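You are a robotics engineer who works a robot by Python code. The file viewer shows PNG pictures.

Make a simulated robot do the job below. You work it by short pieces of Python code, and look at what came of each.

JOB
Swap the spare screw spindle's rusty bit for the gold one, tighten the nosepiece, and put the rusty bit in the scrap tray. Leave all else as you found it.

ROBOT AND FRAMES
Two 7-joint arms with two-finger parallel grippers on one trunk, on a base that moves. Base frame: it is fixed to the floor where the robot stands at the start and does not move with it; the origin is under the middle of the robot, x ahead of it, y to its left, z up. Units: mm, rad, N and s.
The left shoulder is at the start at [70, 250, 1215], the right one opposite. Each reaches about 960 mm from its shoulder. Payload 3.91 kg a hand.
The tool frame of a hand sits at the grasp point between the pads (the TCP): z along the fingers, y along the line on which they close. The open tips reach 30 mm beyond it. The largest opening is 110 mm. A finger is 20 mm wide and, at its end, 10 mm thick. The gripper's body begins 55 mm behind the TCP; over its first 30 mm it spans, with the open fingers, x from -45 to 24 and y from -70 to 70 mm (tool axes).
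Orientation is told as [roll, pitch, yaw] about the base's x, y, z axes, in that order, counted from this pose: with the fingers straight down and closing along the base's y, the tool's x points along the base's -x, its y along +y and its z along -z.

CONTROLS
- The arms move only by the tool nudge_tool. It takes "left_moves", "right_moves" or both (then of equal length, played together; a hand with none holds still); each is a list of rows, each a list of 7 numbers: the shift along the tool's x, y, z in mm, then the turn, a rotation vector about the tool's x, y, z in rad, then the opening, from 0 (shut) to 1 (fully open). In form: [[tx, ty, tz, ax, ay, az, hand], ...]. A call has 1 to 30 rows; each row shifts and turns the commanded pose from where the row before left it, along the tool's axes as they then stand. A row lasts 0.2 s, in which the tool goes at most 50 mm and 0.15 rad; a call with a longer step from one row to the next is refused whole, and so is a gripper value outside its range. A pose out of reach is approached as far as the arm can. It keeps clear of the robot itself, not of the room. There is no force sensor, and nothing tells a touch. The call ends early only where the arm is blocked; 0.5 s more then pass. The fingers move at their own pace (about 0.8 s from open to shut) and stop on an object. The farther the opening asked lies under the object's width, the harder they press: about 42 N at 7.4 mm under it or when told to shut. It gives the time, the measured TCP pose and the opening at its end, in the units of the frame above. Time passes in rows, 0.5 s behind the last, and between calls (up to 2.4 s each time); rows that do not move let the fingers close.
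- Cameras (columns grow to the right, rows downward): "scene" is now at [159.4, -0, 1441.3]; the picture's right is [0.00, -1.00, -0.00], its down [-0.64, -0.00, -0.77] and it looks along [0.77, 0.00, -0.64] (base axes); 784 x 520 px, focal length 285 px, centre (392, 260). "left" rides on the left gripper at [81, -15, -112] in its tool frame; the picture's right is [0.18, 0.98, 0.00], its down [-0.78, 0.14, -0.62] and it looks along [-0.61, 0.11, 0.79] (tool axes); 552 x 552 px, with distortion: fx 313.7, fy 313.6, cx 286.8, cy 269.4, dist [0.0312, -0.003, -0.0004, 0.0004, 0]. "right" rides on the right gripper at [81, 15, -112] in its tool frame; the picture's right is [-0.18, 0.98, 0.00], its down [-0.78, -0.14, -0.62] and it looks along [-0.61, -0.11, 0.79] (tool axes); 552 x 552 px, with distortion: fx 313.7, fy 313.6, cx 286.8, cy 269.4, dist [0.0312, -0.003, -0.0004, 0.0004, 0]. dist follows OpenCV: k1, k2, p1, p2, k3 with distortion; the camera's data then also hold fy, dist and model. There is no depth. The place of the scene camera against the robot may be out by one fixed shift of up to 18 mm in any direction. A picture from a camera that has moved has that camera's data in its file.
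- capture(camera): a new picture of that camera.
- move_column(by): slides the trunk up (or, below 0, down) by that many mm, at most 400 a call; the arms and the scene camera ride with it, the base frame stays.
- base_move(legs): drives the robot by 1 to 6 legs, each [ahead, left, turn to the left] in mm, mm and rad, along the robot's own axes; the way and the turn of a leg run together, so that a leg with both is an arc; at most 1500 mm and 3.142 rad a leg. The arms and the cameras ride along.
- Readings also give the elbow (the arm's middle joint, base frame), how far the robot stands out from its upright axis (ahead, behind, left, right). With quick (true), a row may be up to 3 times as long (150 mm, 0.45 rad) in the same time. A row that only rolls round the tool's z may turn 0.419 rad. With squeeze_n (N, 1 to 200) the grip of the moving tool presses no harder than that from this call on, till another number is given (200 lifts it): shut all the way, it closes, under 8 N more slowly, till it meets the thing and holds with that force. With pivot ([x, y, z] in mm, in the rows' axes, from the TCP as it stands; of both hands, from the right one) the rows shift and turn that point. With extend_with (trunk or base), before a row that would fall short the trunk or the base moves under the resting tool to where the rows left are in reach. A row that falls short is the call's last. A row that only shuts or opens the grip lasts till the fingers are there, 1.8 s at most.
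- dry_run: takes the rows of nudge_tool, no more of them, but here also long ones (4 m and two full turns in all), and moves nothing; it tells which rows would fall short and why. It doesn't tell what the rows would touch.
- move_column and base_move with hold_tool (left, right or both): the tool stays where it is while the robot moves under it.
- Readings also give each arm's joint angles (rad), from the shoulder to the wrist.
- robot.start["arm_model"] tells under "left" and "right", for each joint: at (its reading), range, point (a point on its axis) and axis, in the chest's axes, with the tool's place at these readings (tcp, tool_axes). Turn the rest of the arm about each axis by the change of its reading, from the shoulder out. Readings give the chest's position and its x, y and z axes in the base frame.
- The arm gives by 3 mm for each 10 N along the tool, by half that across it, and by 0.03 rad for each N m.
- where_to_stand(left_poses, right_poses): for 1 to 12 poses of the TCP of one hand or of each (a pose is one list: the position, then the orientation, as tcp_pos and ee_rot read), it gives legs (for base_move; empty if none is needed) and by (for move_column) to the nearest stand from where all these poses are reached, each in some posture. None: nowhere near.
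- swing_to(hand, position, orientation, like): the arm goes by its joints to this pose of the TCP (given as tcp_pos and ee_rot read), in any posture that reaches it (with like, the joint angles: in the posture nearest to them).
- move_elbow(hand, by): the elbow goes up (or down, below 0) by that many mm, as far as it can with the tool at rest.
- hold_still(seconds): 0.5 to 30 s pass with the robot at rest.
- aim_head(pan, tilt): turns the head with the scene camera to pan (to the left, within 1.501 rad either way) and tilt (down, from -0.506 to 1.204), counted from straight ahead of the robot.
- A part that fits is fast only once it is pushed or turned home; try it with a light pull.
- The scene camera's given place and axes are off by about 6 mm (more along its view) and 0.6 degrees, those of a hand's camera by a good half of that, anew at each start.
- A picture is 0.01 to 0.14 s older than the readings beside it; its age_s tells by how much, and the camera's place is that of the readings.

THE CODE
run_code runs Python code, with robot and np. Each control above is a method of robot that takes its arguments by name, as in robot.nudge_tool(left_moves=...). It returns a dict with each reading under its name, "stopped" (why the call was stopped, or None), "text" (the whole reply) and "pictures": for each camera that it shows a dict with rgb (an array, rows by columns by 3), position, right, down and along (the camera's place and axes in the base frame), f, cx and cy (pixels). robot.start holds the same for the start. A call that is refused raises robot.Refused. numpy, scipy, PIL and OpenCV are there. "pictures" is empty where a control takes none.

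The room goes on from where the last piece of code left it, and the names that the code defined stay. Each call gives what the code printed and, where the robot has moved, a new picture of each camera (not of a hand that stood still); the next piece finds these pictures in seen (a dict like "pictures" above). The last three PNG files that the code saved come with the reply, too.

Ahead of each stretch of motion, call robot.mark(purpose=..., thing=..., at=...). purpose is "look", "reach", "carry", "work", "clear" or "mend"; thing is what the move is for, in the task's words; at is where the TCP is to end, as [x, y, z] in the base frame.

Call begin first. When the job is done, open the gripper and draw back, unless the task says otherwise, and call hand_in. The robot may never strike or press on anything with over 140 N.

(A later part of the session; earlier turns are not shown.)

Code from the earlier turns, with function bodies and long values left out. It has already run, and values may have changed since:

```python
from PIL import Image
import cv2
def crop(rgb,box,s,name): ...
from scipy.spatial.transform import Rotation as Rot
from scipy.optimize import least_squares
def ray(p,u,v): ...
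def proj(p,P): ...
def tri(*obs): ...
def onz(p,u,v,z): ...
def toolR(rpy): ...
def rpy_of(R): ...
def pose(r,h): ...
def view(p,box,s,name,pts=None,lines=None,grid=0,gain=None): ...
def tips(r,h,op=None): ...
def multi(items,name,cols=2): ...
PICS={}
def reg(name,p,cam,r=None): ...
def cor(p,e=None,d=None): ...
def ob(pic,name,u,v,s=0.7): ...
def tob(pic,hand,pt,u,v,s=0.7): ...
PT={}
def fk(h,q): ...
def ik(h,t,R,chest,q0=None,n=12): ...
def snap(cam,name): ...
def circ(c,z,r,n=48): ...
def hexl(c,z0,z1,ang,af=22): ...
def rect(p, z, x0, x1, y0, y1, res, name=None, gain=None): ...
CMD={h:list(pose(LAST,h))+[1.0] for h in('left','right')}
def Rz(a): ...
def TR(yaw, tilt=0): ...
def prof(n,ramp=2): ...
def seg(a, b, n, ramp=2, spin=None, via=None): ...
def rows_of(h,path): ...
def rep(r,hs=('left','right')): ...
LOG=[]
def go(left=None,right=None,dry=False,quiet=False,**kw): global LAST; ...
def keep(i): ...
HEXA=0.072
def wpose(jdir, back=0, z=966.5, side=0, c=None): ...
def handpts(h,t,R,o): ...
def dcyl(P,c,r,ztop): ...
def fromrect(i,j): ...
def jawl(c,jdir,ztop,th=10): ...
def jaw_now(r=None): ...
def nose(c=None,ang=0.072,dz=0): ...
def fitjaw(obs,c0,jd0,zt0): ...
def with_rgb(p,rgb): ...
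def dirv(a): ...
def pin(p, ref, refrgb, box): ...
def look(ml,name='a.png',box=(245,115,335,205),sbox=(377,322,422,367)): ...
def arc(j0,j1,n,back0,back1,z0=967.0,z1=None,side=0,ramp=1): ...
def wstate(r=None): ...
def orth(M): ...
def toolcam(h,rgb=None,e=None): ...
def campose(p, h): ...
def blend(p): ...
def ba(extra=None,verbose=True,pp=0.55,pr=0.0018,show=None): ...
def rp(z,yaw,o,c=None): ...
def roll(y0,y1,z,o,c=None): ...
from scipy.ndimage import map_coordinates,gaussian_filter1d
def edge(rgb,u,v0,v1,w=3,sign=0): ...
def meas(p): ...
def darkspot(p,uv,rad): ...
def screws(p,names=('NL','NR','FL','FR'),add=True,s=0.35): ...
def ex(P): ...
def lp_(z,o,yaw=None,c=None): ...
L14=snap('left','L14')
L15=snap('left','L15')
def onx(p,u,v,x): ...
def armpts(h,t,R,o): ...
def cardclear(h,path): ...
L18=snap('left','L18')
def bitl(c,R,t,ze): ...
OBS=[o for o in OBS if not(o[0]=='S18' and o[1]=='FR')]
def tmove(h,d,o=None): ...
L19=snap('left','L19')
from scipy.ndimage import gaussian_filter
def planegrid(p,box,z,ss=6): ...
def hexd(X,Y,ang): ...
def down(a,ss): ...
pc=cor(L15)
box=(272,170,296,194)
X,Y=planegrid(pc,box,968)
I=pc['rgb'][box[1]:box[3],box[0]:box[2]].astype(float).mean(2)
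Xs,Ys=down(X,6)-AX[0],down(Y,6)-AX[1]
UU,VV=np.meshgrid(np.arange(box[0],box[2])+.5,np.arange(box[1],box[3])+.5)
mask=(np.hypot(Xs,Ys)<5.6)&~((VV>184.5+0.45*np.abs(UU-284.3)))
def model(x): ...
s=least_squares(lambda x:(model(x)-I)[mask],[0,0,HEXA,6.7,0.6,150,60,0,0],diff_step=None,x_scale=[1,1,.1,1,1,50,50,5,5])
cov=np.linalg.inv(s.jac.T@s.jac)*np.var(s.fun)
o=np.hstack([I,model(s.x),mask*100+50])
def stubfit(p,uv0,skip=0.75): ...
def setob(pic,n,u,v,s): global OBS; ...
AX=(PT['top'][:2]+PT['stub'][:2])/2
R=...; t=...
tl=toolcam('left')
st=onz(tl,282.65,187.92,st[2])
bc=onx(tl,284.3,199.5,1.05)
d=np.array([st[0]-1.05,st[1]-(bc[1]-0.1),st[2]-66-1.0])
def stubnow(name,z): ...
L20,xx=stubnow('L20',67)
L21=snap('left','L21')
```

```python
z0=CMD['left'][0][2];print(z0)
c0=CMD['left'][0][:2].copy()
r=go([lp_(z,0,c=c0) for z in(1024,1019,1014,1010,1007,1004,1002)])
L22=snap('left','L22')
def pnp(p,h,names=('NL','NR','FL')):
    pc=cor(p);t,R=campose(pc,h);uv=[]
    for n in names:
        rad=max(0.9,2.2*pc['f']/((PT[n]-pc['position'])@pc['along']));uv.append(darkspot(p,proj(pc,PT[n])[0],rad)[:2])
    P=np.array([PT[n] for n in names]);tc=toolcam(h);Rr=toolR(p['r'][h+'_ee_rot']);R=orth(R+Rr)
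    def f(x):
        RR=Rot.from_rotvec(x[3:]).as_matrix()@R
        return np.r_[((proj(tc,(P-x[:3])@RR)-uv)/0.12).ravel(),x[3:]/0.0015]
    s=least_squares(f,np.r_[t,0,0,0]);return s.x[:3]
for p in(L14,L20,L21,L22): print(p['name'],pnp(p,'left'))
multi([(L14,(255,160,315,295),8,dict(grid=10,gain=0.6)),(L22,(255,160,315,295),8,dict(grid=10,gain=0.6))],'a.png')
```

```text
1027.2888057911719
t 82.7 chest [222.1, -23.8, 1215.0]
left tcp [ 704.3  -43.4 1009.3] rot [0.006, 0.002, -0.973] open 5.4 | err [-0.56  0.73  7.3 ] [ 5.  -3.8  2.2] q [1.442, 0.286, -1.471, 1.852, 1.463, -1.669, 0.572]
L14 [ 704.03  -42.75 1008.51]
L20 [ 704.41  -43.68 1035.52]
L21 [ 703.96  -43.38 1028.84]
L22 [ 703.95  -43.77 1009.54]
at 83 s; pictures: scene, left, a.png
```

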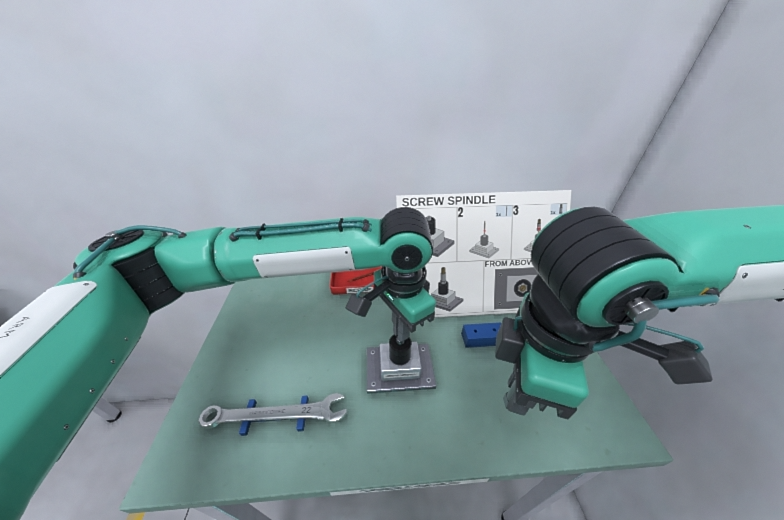

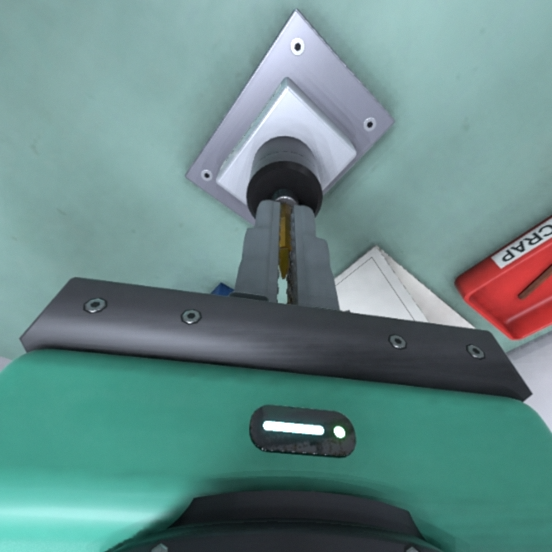

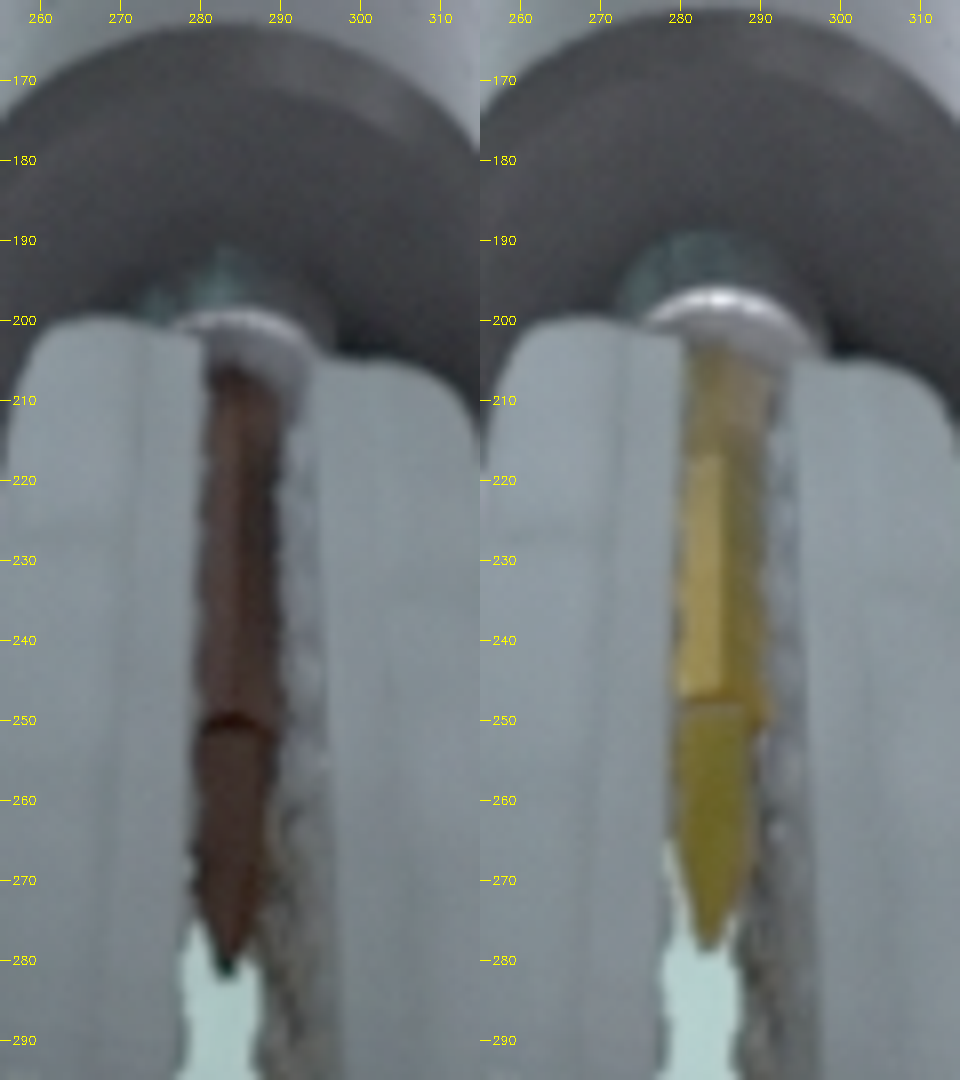

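```python
r=go([lp_(z,0,c=c0+[-0.4,0.2]) for z in(1005,1008.5,1010.8)])
L23=snap('left','L23');print(pnp(L23,'left'))
for p in(L14,L22,L23): print(p['name'],round(edge(p['rgb'],284,190,203,w=2,sign=1),2),round(edge(p['rgb'],284,156,168,w=2,sign=-1),2),round(edge(p['rgb'],283,274,287,w=0,sign=1),2))
multi([(L22,(255,160,315,295),8,dict(grid=10,gain=0.6)),(L23,(255,160,315,295),8,dict(grid=10,gain=0.6))],'a.png')
```

```text
t 83.7 chest [221.7, -24.0, 1215.1]
left tcp [ 704.   -43.4 1012.2] rot [0.003, 0.003, -0.974] open 5.4 | err [-0.46  0.53  1.4 ] [ 4.2 -0.8  1.2] q [1.447, 0.29, -1.464, 1.857, 1.471, -1.672, 0.574]
[ 704.34  -43.58 1012.54]
L14 198.29 162.77 282.49
L22 196.03 161.01 279.22
L23 193.74 159.07 279.2
at 84 s; pictures: scene, left, a.png
```

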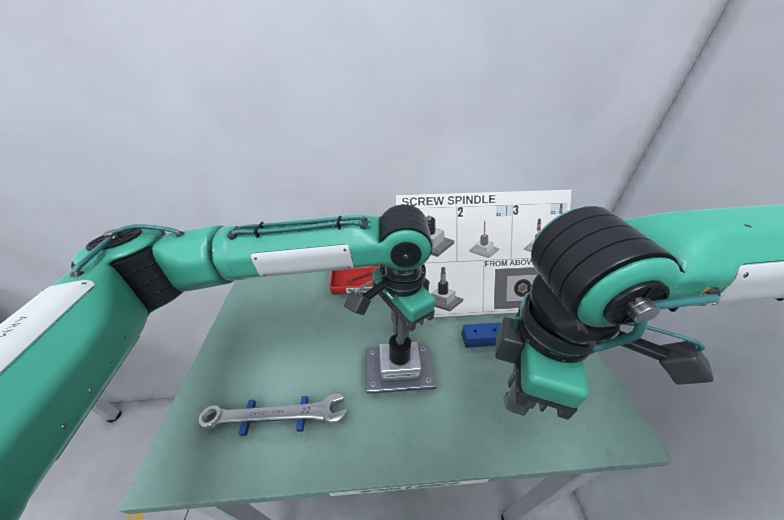

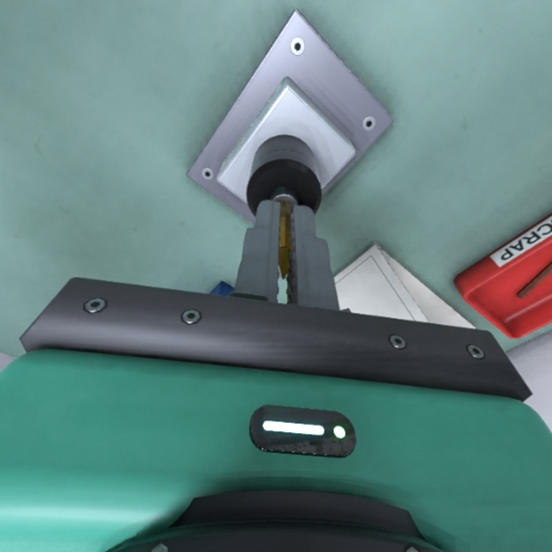

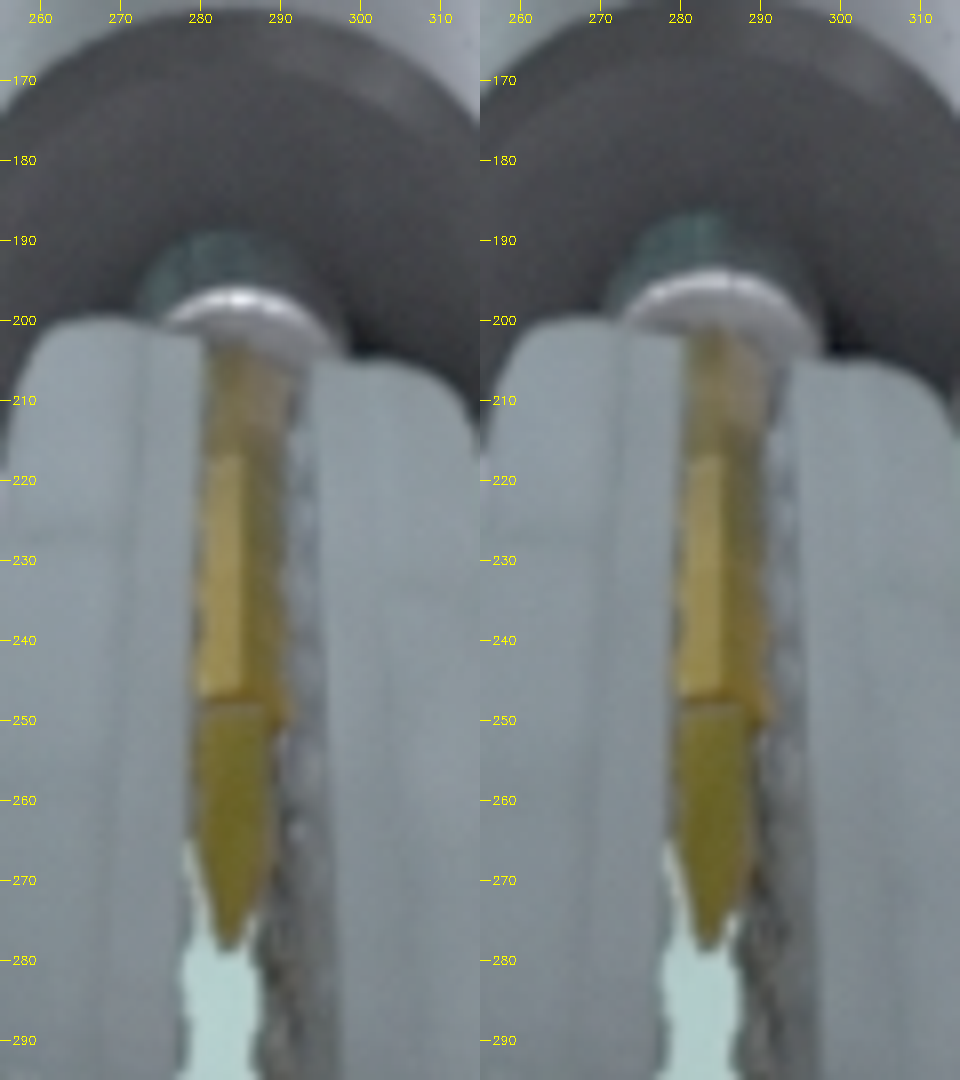

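```python
robot.mark(purpose='work',thing='gold bit',at=[704.4,-43.5,1036])
r=go(seg(CMD['left'],lp_(1034.8,0,c=c0+[-0.15,0.05]),5,ramp=1))
L24,xx=stubnow('L24',67.5);print(pnp(L24,'left'))
multi([(L20,(266,168,304,212),16,dict(grid=5,gain=0.6)),(L24,(266,168,304,212),16,dict(grid=5,gain=0.6))],'a.png')
```

```text
t 85.0 chest [221.6, -23.9, 1215.2]
left tcp [ 705.2  -43.  1034.1] rot [0.001, 0.005, -0.974] open 5.4 | err [ 0.49  1.08 -0.7 ] [4.7 2.  1.2] q [1.475, 0.286, -1.436, 1.855, 1.51, -1.702, 0.578]
L24 [0.2  0.   7.85] 0.09 [[284.13 190.15]]
[ 704.75  -43.54 1034.96]
at 85 s; pictures: scene, left, a.png
```

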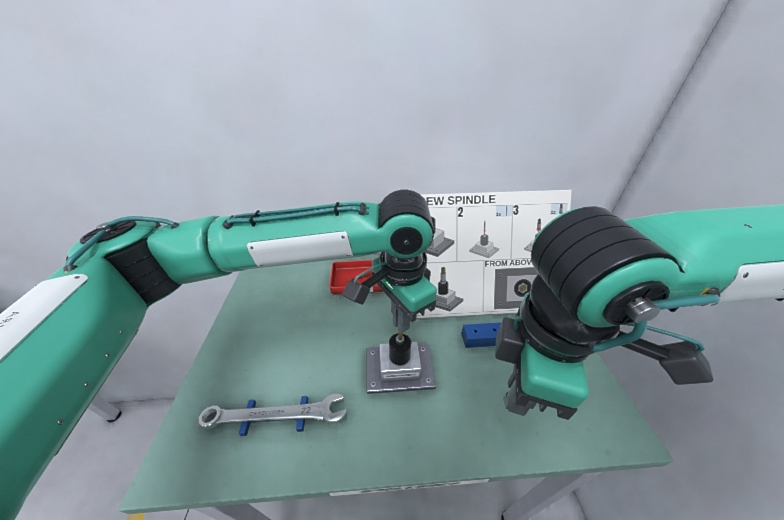

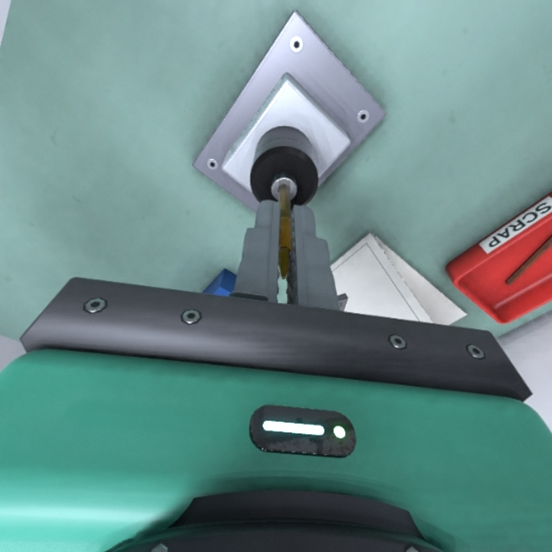

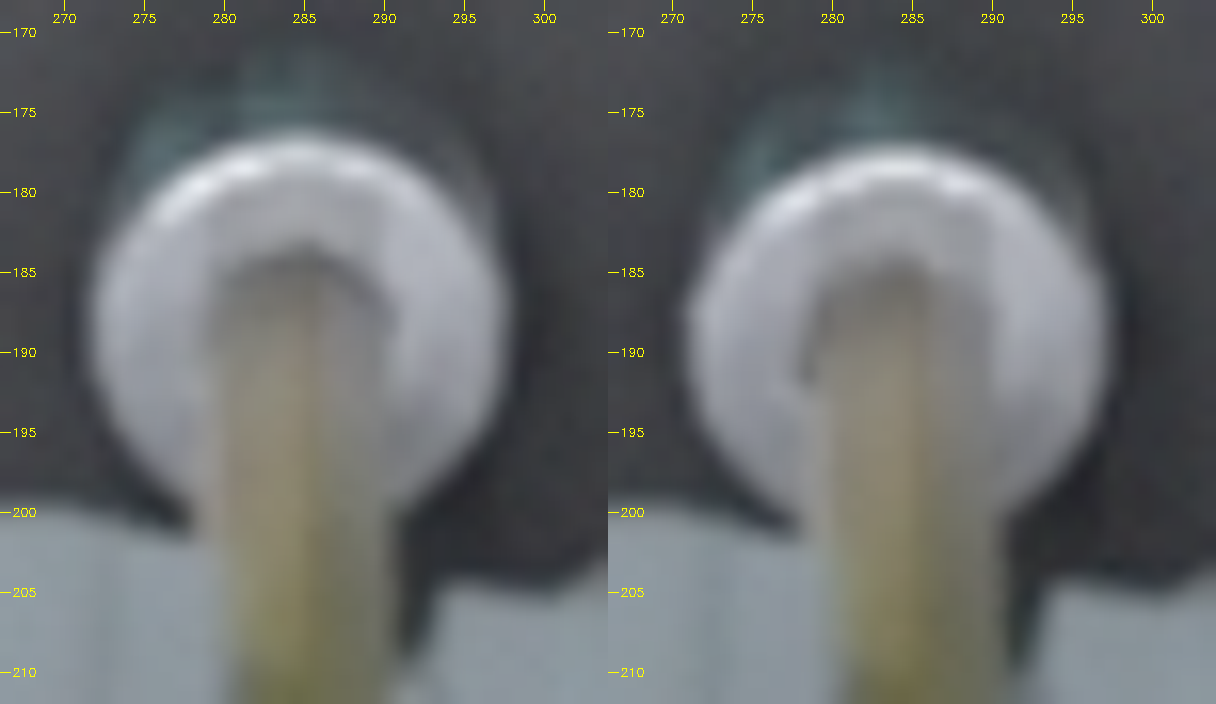

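```python
c1=c0+[0.05,-0.15]
r=go([lp_(z,0,c=c1) for z in(1038,1041.5,1041.5,1038,1035.2)])
L25,xx=stubnow('L25',67.5);print(pnp(L25,'left'))
multi([(L20,(266,168,304,212),16,dict(grid=5,gain=0.6)),(L25,(266,168,304,212),16,dict(grid=5,gain=0.6))],'a.png')
```

```text
t 86.4 chest [221.8, -24.0, 1215.2]
left tcp [ 706.1  -44.6 1035.5] rot [0.003, 0.003, -0.974] open 5.4 | err [ 1.19 -0.32  0.3 ] [ 4.2 -0.8  1.2] q [1.475, 0.286, -1.433, 1.854, 1.51, -1.703, 0.576]
L25 [ 1.35 -1.11  7.73] 0.08 [[282.66 188.07]]
[ 705.22  -43.46 1036.69]
at 86 s; pictures: scene, a.png
```

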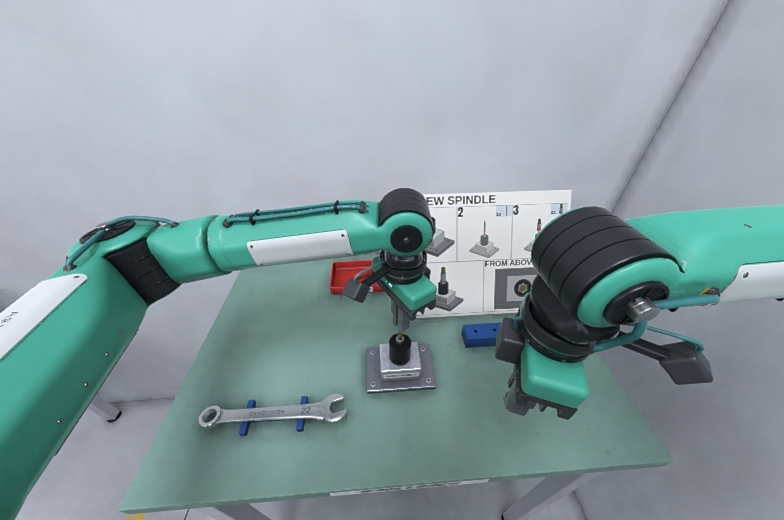

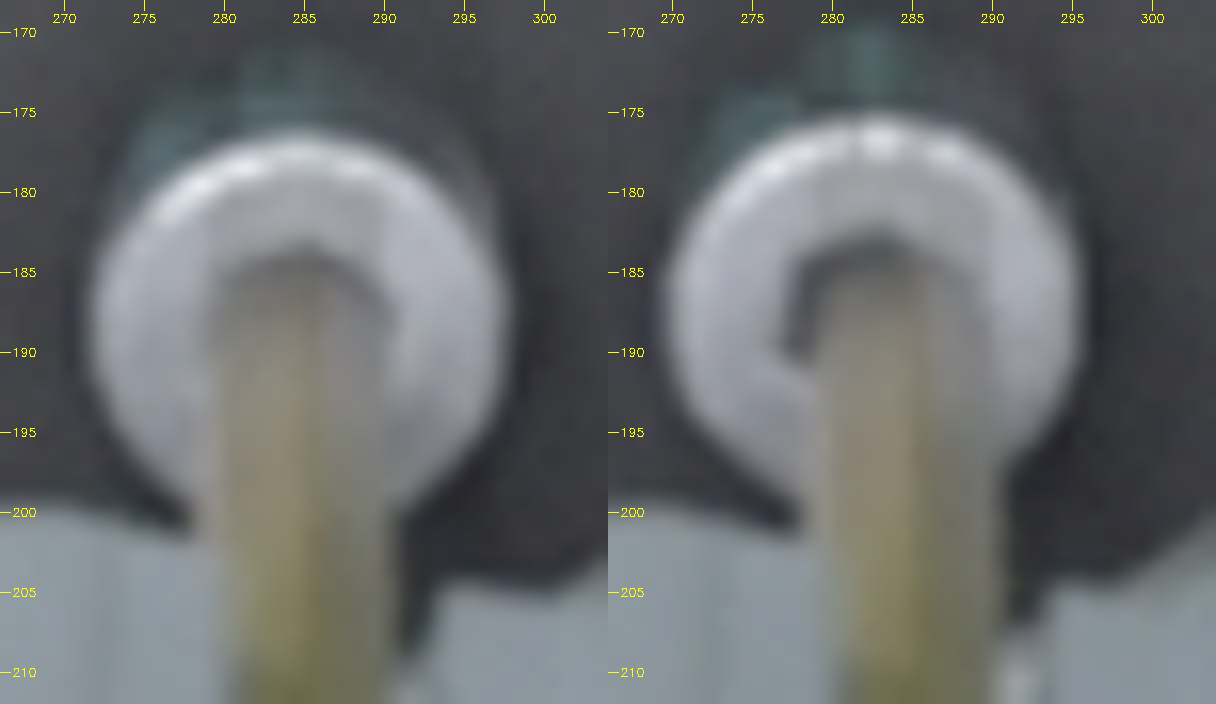

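```python
r=go(seg(CMD['left'],tmove('left',[-0.05,-0.87,1.3]),2,ramp=1))
L26,xx=stubnow('L26',67.0)
if abs(xx[0]-1.0)<0.35 and abs(xx[1])<0.3:
    c2=CMD['left'][0][:2].copy()
    r=go([lp_(z,0,c=c2) for z in(1032.5,1030.5,1028)])
    p=snap('left','L27');q=pnp(p,'left');print(q)
    if q[2]<1031:
        r=go([lp_(z,0,c=c2) for z in(1024,1019,1014,1009,1005,1001,998,998)])
        L28=snap('left','L28');print(pnp(L28,'left'))
        for p in(L14,L22,L28): print(p['name'],round(edge(p['rgb'],284,190,203,w=2,sign=1),2),round(edge(p['rgb'],284,156,168,w=2,sign=-1),2),round(edge(p['rgb'],283,274,290,w=0,sign=1),2))
        multi([(L22,(255,160,315,295),8,dict(grid=10,gain=0.6)),(L28,(255,160,315,295),8,dict(grid=10,gain=0.6))],'a.png')
```

```text
t 87.6 chest [221.8, -23.6, 1215.2]
left tcp [ 705.2  -45.  1035.5] rot [0.004, 0.004, -0.971] open 5.4 | err [ 0.98 -0.19  1.6 ] [ 5.6 -1.1  4.2] q [1.475, 0.283, -1.436, 1.857, 1.506, -1.705, 0.583]
L26 [1.23 0.54 7.73] 0.06 [[285.29 189.07]]
at 88 s; pictures: scene
```

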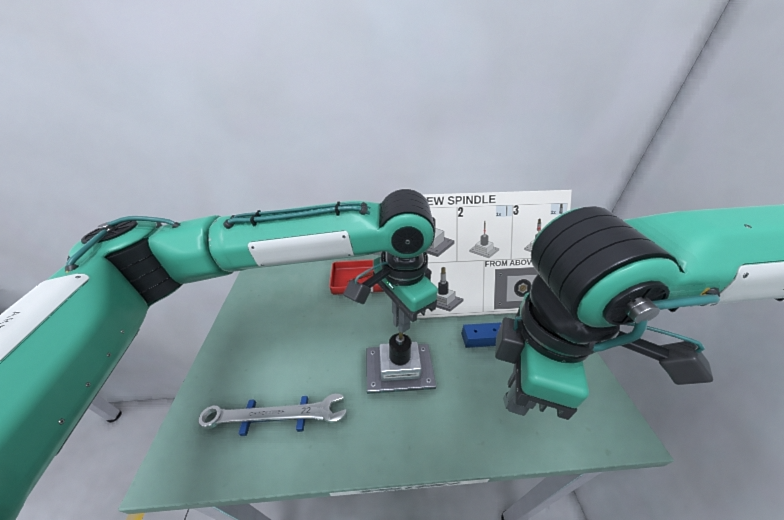

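```python
c2=tmove('left',[0.1,0.4,0])[0][:2]
r=go([lp_(z,0,c=c2) for z in(1033.6,1032.5,1030.5,1028)])
p=snap('left','L27');q=pnp(p,'left');print(q)
if q[2]<1031:
    r=go([lp_(z,0,c=c2) for z in(1024,1019,1014,1009,1005,1001,998,998)])
    L28=snap('left','L28');print(pnp(L28,'left'))
    for p in(L14,L22,L28): print(p['name'],round(edge(p['rgb'],284,190,203,w=2,sign=1),2),round(edge(p['rgb'],284,156,168,w=2,sign=-1),2),round(edge(p['rgb'],283,274,290,w=0,sign=1),2))
    multi([(L22,(255,160,315,295),8,dict(grid=10,gain=0.6)),(L28,(255,160,315,295),8,dict(grid=10,gain=0.6))],'a.png')
```

```text
t 88.7 chest [221.7, -23.5, 1215.2]
left tcp [ 703.8  -45.  1027.4] rot [0.003, 0.006, -0.973] open 5.4 | err [-0.69 -0.49 -0.6 ] [6.6 0.9 2.2] q [1.464, 0.283, -1.443, 1.855, 1.496, -1.698, 0.579]
[ 703.93  -44.09 1028.59]
t 90.4 chest [220.5, -24.2, 1214.6]
left tcp [ 703.3  -44.1 1008.6] rot [0.007, 0.005, -0.974] open 5.4 | err [-1.19  0.41 10.6 ] [ 8.1 -3.   1.2] q [1.45, 0.284, -1.48, 1.85, 1.47, -1.665, 0.574]
[ 703.82  -43.95 1009.38]
L14 198.29 162.77 282.49
L22 196.03 161.01 279.22
L28 196.32 161.29 279.23
at 90 s; pictures: scene, left, a.png
```

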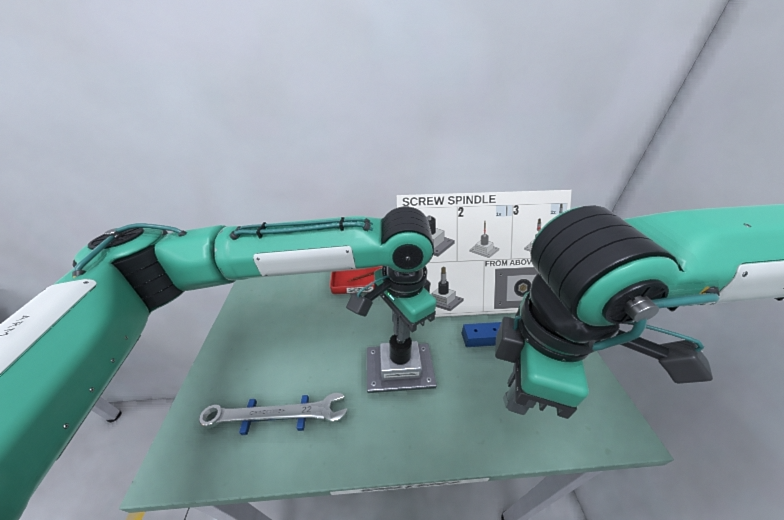

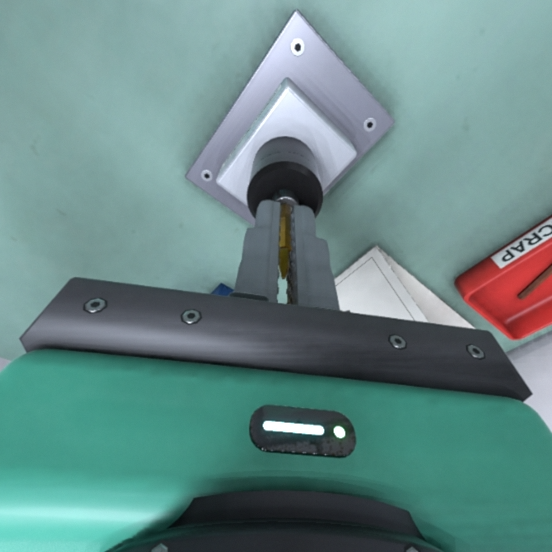

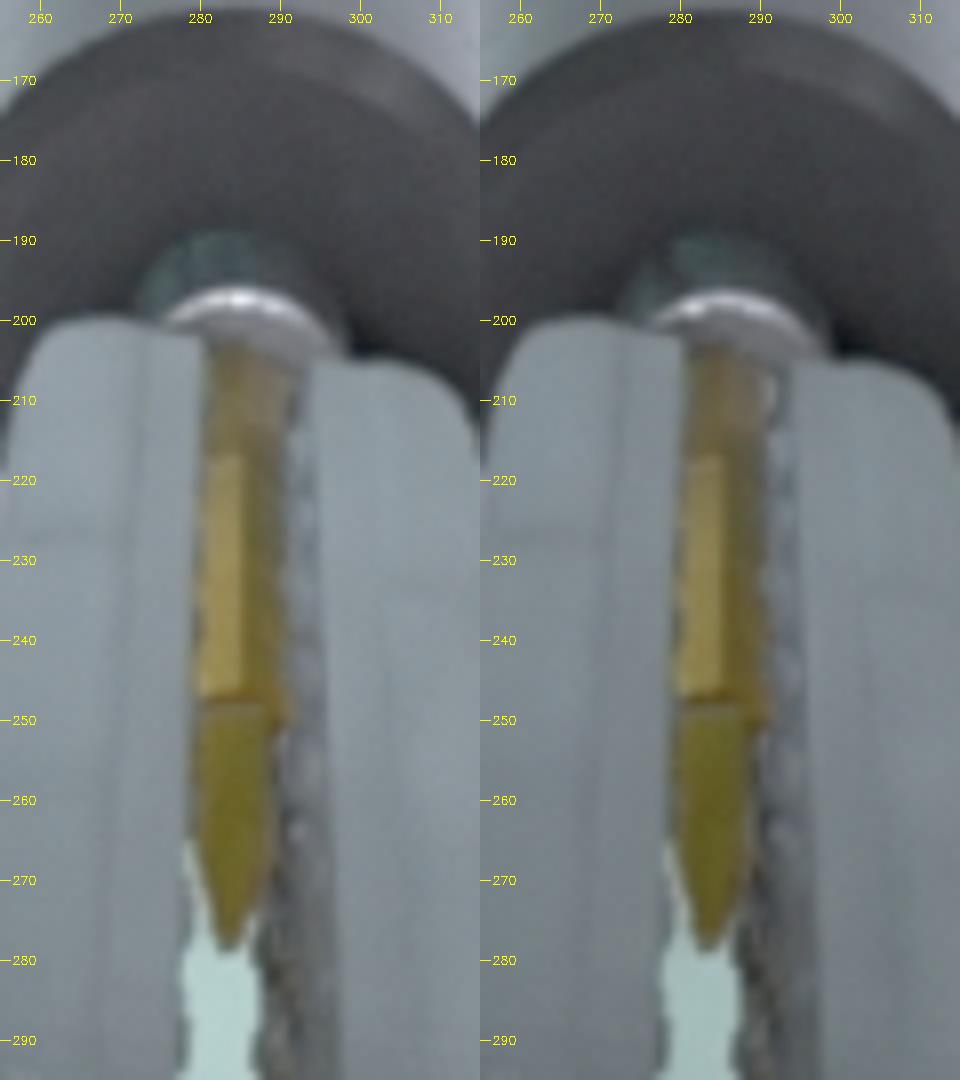

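```python
def bm(p): print(p['name'],'stub edge',round(edge(p['rgb'],284,186,203,w=2,sign=1),2),'housing',round(edge(p['rgb'],284,152,168,w=2,sign=-1),2),'tip',round(edge(p['rgb'],283,264,290,w=0,sign=1),2),pnp(p,'left'))
r=go([lp_(z,0,c=c2) for z in(1001,1004.5,1007)])
bm(snap('left','L29'))
r=go([lp_(z,0,c=c2) for z in(1007,1007,1008.5,1010.5,1012.5,1014)],squeeze_n=1.5)
L30=snap('left','L30');bm(L30)
multi([(L28,(255,160,315,295),8,dict(grid=10,gain=0.6)),(L30,(255,160,315,295),8,dict(grid=10,gain=0.6))],'a.png')
```

```text
t 91.2 chest [223.4, -25.4, 1214.2]
left tcp [ 703.3  -43.8 1008.7] rot [0.004, 0.0, -0.973] open 5.4 | err [-1.19  0.71  1.7 ] [ 2.2 -3.3  2.2] q [1.45, 0.29, -1.477, 1.859, 1.471, -1.663, 0.578]
L29 stub edge 196.2 housing 161.31 tip 279.33 [ 703.75  -43.66 1009.46]
t 92.8 chest [223.5, -25.2, 1214.5]
left tcp [ 703.4  -44.9 1013.2] rot [0.007, 0.0, -0.973] open 6.2 | err [-1.09 -0.39 -0.8 ] [ 3.9 -5.8  2.2] q [1.457, 0.286, -1.47, 1.859, 1.477, -1.67, 0.581]
L30 stub edge 191.68 housing 157.45 tip 279.41 [ 703.86  -43.77 1014.37]
at 93 s; pictures: scene, left, a.png
```

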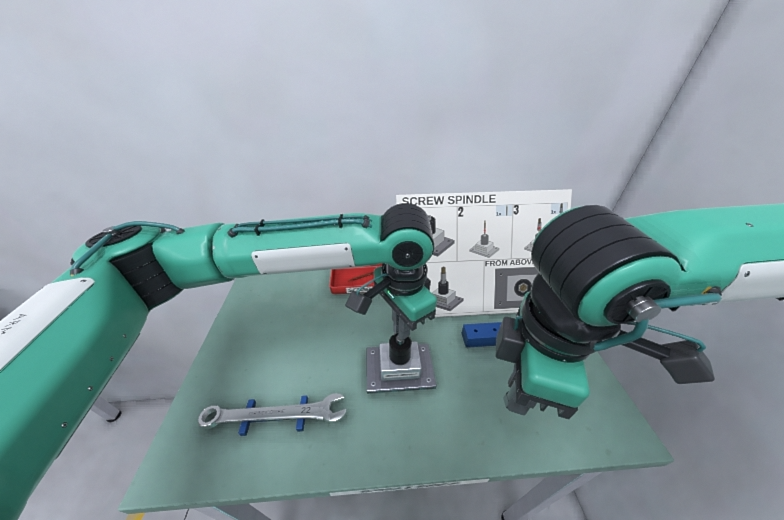

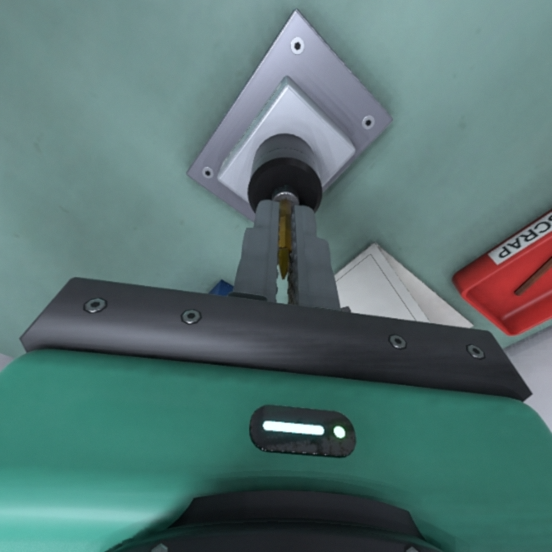

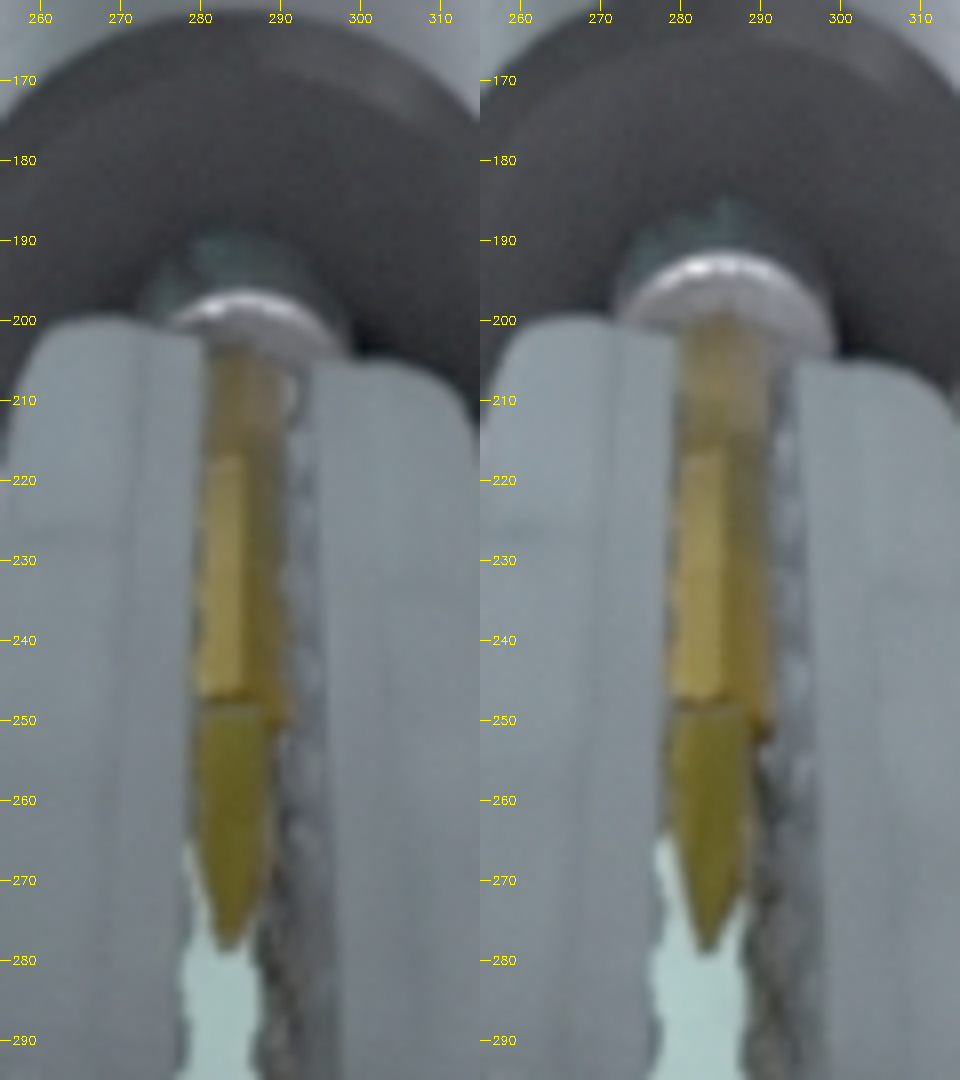

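```python
def rimfit(p,z,r0,half=1.15,w=2.0,sign=1):
    gimg=p['rgb'].astype(float).mean(2);pts=[]
    for a in np.linspace(-half,half,41):
        rr=np.arange(r0-w,r0+w,0.04);P=np.stack([0.8+rr*np.cos(a),rr*np.sin(a),np.full(len(rr),z)],1);uv=proj(tl,P)
        pr_=map_coordinates(gimg,[uv[:,1]-.5,uv[:,0]-.5],order=3);k=np.argmax(sign*np.gradient(pr_));pts.append(P[k,:2])
    q=np.array(pts);f=least_squares(lambda x:np.hypot(q[:,0]-x[0],q[:,1]-x[1])-r0,[0,0],loss='soft_l1',f_scale=0.1)
    return f.x,np.median(np.abs(f.fun)).round(2)
for n in('L14','L15','L20','L21','L22','L23','L24','L25','L26','L27','L28','L29','L30'):
    p=PICS[n];q=pnp(p,'left');z=q[2]-968.6
    print(n,round(q[2],2),'stub',rimfit(p,z,7.8,half=0.9 if z<50 else 1.8,w=1.8,sign=-1),'cmd')
print([(i,x['time_s'],x['left_joint angles'],x['chest axes']) for i,x in enumerate(LOG)][-14:])
```

```text
L14 1008.51 stub (array([-0.12,  0.03]), np.float64(0.05)) cmd
L15 1049.94 stub (array([-0.46, -0.17]), np.float64(0.04)) cmd
L20 1035.52 stub (array([1.02, 0.19]), np.float64(0.06)) cmd
L21 1028.84 stub (array([0.25, 0.47]), np.float64(0.05)) cmd
L22 1009.54 stub (array([0.71, 0.38]), np.float64(0.05)) cmd
L23 1012.54 stub (array([ 0.62, -0.  ]), np.float64(0.05)) cmd
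L24 1034.96 stub (array([ 0.7 , -0.07]), np.float64(0.06)) cmd
L25 1036.69 stub (array([ 1.06, -1.07]), np.float64(0.06)) cmd
L26 1036.0 stub (array([1.  , 0.57]), np.float64(0.06)) cmd
L27 1028.59 stub (array([0.64, 0.53]), np.float64(0.06)) cmd
L28 1009.38 stub (array([0.68, 0.78]), np.float64(0.05)) cmd
L29 1009.46 stub (array([0.67, 0.66]), np.float64(0.05)) cmd
L30 1014.37 stub (array([1.11, 0.71]), np.float64(0.05)) cmd
[(24, 74.4, [1.37, -0.175, -1.566, 1.169, 1.37, -1.531, 0.367], [[1.0, 0.0078, -0.0038], [-0.0078, 1.0, 0.0017], [0.0039, -0.0016, 1.0]]), (25, 78.3, [1.494, 0.29, -1.431, 1.862, 1.531, -1.705, 0.583], [[1.0, 0.0079, -0.0038], [-0.0079, 1.0, 0.0009], [0.0038, -0.0009, 1.0]]), (26, 79.4, [1.484, 0.288, -1.44, 1.855, 1.515, -1.696, 0.578], [[1.0, 0.0079, -0.0038], [-0.0078, 1.0, 0.0009], [0.0038, -0.0008, 1.0]]), (27, 80.2, [1.48, 0.288, -1.442, 1.857, 1.511, -1.695, 0.579], [[1.0, 0.0079, -0.0038], [-0.0079, 1.0, 0.0009], [0.0038, -0.0009, 1.0]]), (28, 81.2, [1.47, 0.288, -1.45, 1.861, 1.499, -1.688, 0.579], [[1.0, 0.0078, -0.0038], [-0.0078, 1.0, 0.0009], [0.0038, -0.0008, 1.0]]), (29, 82.7, [1.442, 0.286, -1.471, 1.852, 1.463, -1.669, 0.572], [[1.0, 0.0079, -0.0026], [-0.0079, 1.0, 0.0004], [0.0026, -0.0004, 1.0]]), (30, 83.7, [1.447, 0.29, -1.464, 1.857, 1.471, -1.672, 0.574], [[1.0, 0.0078, -0.0037], [-0.0078, 1.0, 0.0008], [0.0037, -0.0008, 1.0]]), (31, 85.0, [1.475, 0.286, -1.436, 1.855, 1.51, -1.702, 0.578], [[1.0, 0.0079, -0.0037], [-0.0079, 1.0, 0.0008], [0.0037, -0.0008, 1.0]]), (32, 86.4, [1.475, 0.286, -1.433, 1.854, 1.51, -1.703, 0.576], [[1.0, 0.0078, -0.0037], [-0.0078, 1.0, 0.0009], [0.0038, -0.0008, 1.0]]), (33, 87.6, [1.475, 0.283, -1.436, 1.857, 1.506, -1.705, 0.583], [[1.0, 0.0079, -0.0037], [-0.0079, 1.0, 0.0006], [0.0038, -0.0005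, 1.0]]), (34, 88.7, [1.464, 0.283, -1.443, 1.855, 1.496, -1.698, 0.579], [[1.0, 0.0078, -0.0037], [-0.0078, 1.0, 0.0005], [0.0038, -0.0005, 1.0]]), (35, 90.4, [1.45, 0.284, -1.48, 1.85, 1.47, -1.665, 0.574], [[1.0, 0.008, -0.002], [-0.008, 1.0, -0.0001], [0.002, 0.0001, 1.0]]), (36, 91.2, [1.45, 0.29, -1.477, 1.859, 1.471, -1.663, 0.578], [[1.0, 0.0076, -0.0037], [-0.0076, 1.0, 0.0008], [0.0037, -0.0007, 1.0]]), (37, 92.8, [1.457, 0.286, -1.47, 1.859, 1.477, -1.67, 0.581], [[1.0, 0.0079, -0.0038], [-0.0079, 1.0, 0.0007], [0.0038, -0.0007, 1.0]])]
at 93 s; pictures: none, as the robot has not moved
```

```python
robot.mark(purpose='mend',thing='gold bit',at=[704.3,-43.7,1009])
c3=c0+[-0.35,0.0]
top=lp_(1072,0,c=c2)
pl=[tuple(CMD['left'])]+seg(CMD['left'],top,7)+[top]+seg(top,lp_(1035.0,0,c=c3),6)
r=go(pl,squeeze_n=200)
L31,xx=stubnow('L31',67.8);bm(L31);print(r['chest axes'])
multi([(L20,(266,168,304,212),16,dict(grid=5,gain=0.6)),(L31,(266,168,304,212),16,dict(grid=5,gain=0.6))],'a.png')
```

```text
t 96.1 chest [223.5, -25.4, 1214.6]
left tcp [ 703.2  -43.4 1037.2] rot [0.007, 0.0, -0.973] open 5.1 | err [-1.31  0.73  2.2 ] [ 3.9 -5.8  2.2] q [1.478, 0.284, -1.435, 1.862, 1.506, -1.703, 0.586]
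L31 [1.05 1.35 7.73] 0.06 [[286.54 189.01]]
L31 stub edge 186.55 housing 165.6 tip 279.97 [ 702.85  -44.43 1036.61]
[[1.0, 0.0078, -0.0038], [-0.0078, 1.0, 0.0008], [0.0038, -0.0008, 1.0]]
at 96 s; pictures: scene, left, a.png
```

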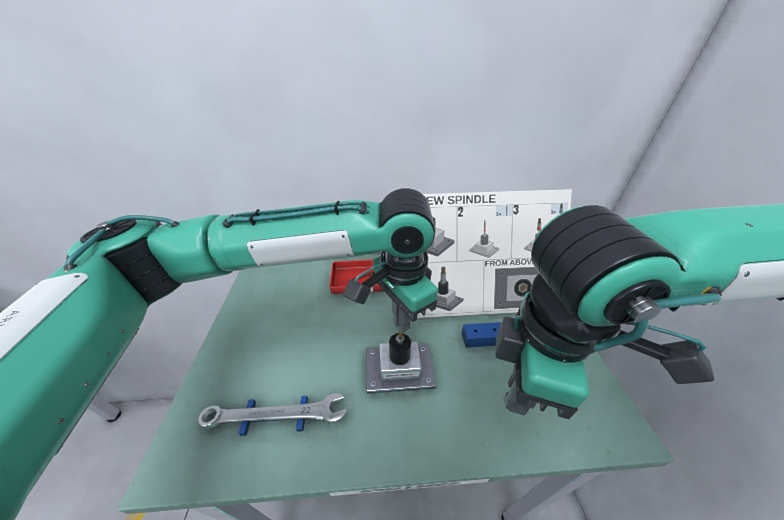

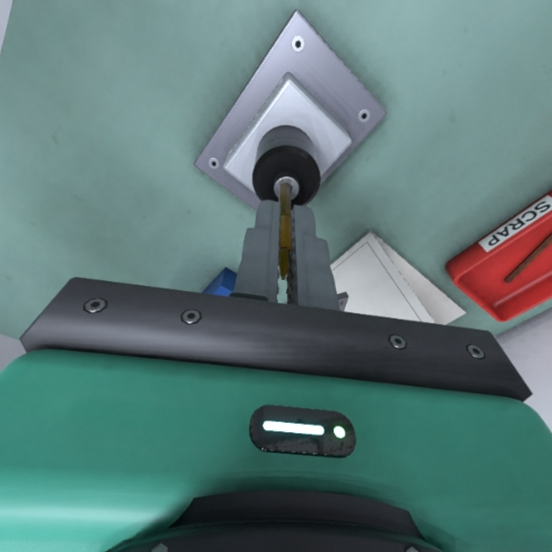

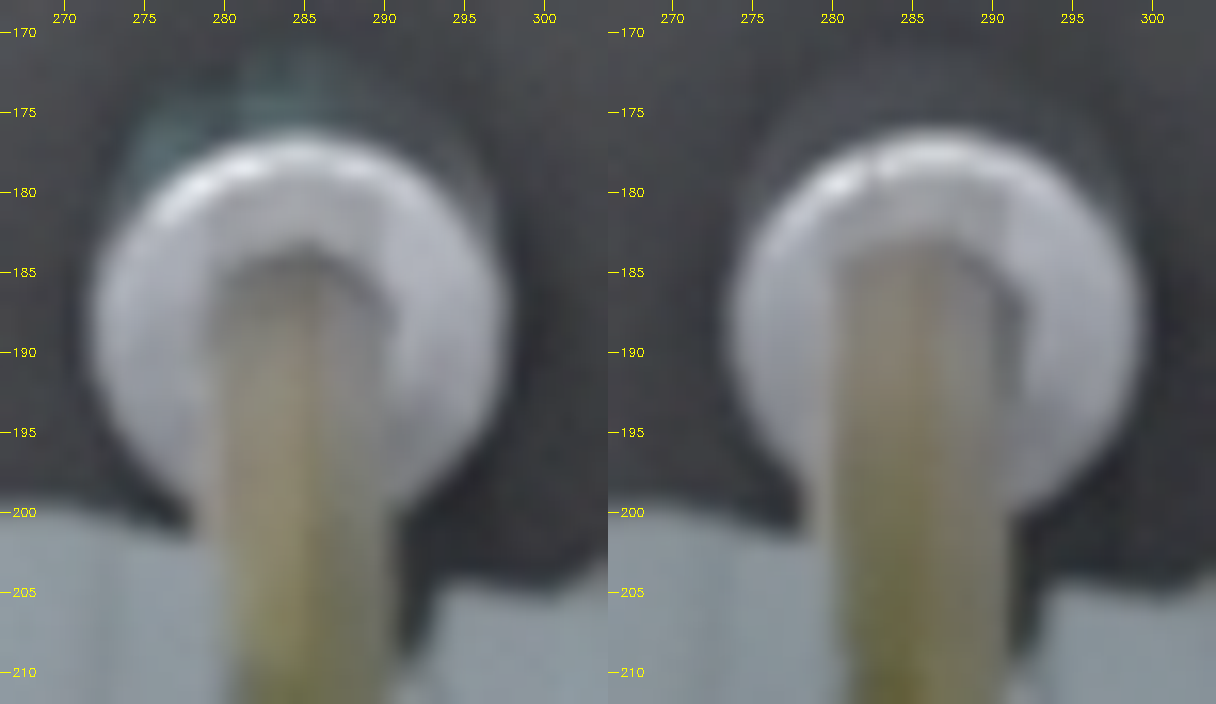

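```python
def sil(p,v0,v1):
    gimg=p['rgb'].astype(float).mean(2)[v0:v1,272:297].mean(0);d=np.gradient(gimg);o=[]
    for i in(np.argmax(d[:12]),12+np.argmin(d[12:])):
        o.append(272+i+0.5+0.5*(d[i-1]-d[i+1])/(d[i-1]-2*d[i]+d[i+1]))
    return np.array(o)
for p in(L20,L25,L26,L31):
    print(p['name'],'tip',round(edge(p['rgb'],283,274,290,w=0,sign=1),2),'shoulder',round(edge(p['rgb'],283,243,252,w=1,sign=-1),2),sil(p,200,201))
multi([(L26,(268,175,302,290),10,dict(grid=5,gain=0.55)),(L31,(268,175,302,290),10,dict(grid=5,gain=0.55))],'a.png')
```

```text
L20 tip 279.25 shoulder 245.92 [278.11 290.57]
L25 tip 279.34 shoulder 245.96 [278.18 290.58]
L26 tip 279.29 shoulder 246.11 [278.18 290.55]
L31 tip 279.97 shoulder 246.52 [278.31 291.3 ]
at 96 s; pictures: a.png
```

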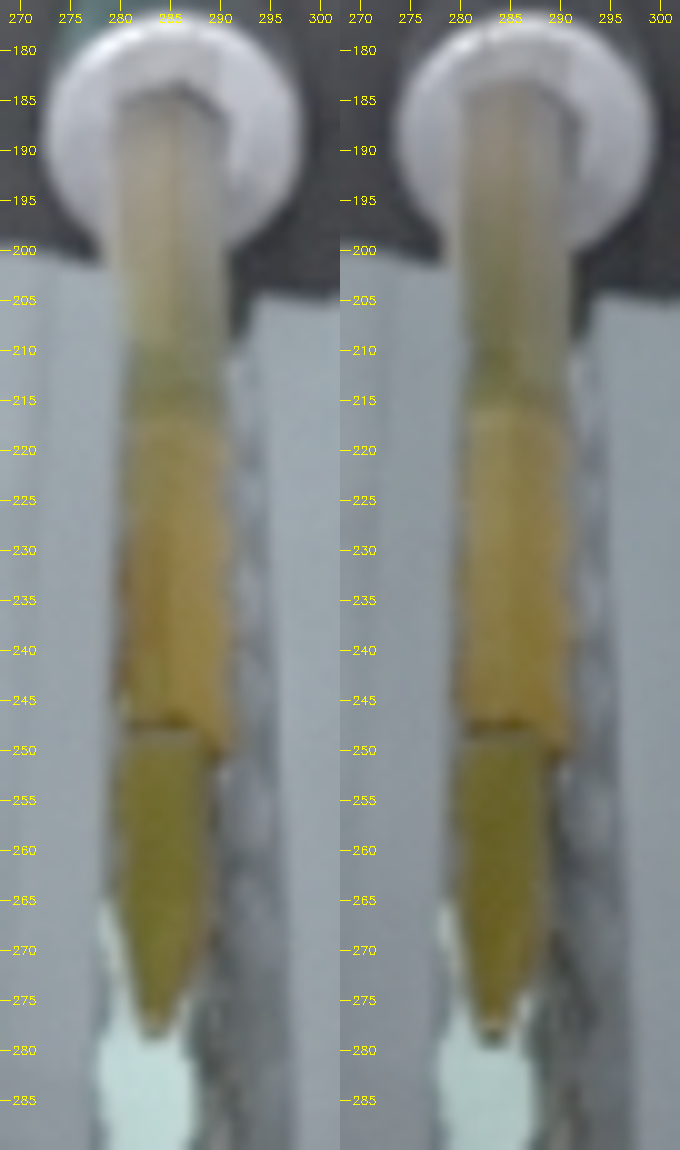

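```python
t,R,o=CMD['left'];piv=np.array([1.3,0.5,66]);R2_=R@Rot.from_rotvec([0.008,-0.008,0]).as_matrix()
t2=t+R@(piv+[-0.35,0.7,0.7])-R2_@piv
r=go(seg(CMD['left'],(t2,R2_,0),2,ramp=1))
L32,xx=stubnow('L32',67.1);print(pnp(L32,'left'))
multi([(L31,(266,168,304,212),16,dict(grid=5,gain=0.6)),(L32,(266,168,304,212),16,dict(grid=5,gain=0.6))],'a.png')
```

```text
t 96.6 chest [223.5, -25.4, 1214.5]
left tcp [ 703.8  -43.7 1035.6] rot [0.001, -0.007, -0.972] open 5.1 | err [-1.63 -0.4   1.29] [ 5.9 -6.9  3.2] q [1.473, 0.288, -1.433, 1.862, 1.504, -1.698, 0.581]
L32 [1.35 0.48 7.73] 0.06 [[285.22 188.8 ]]
[ 704.01  -43.54 1035.52]
at 97 s; pictures: scene, a.png
```

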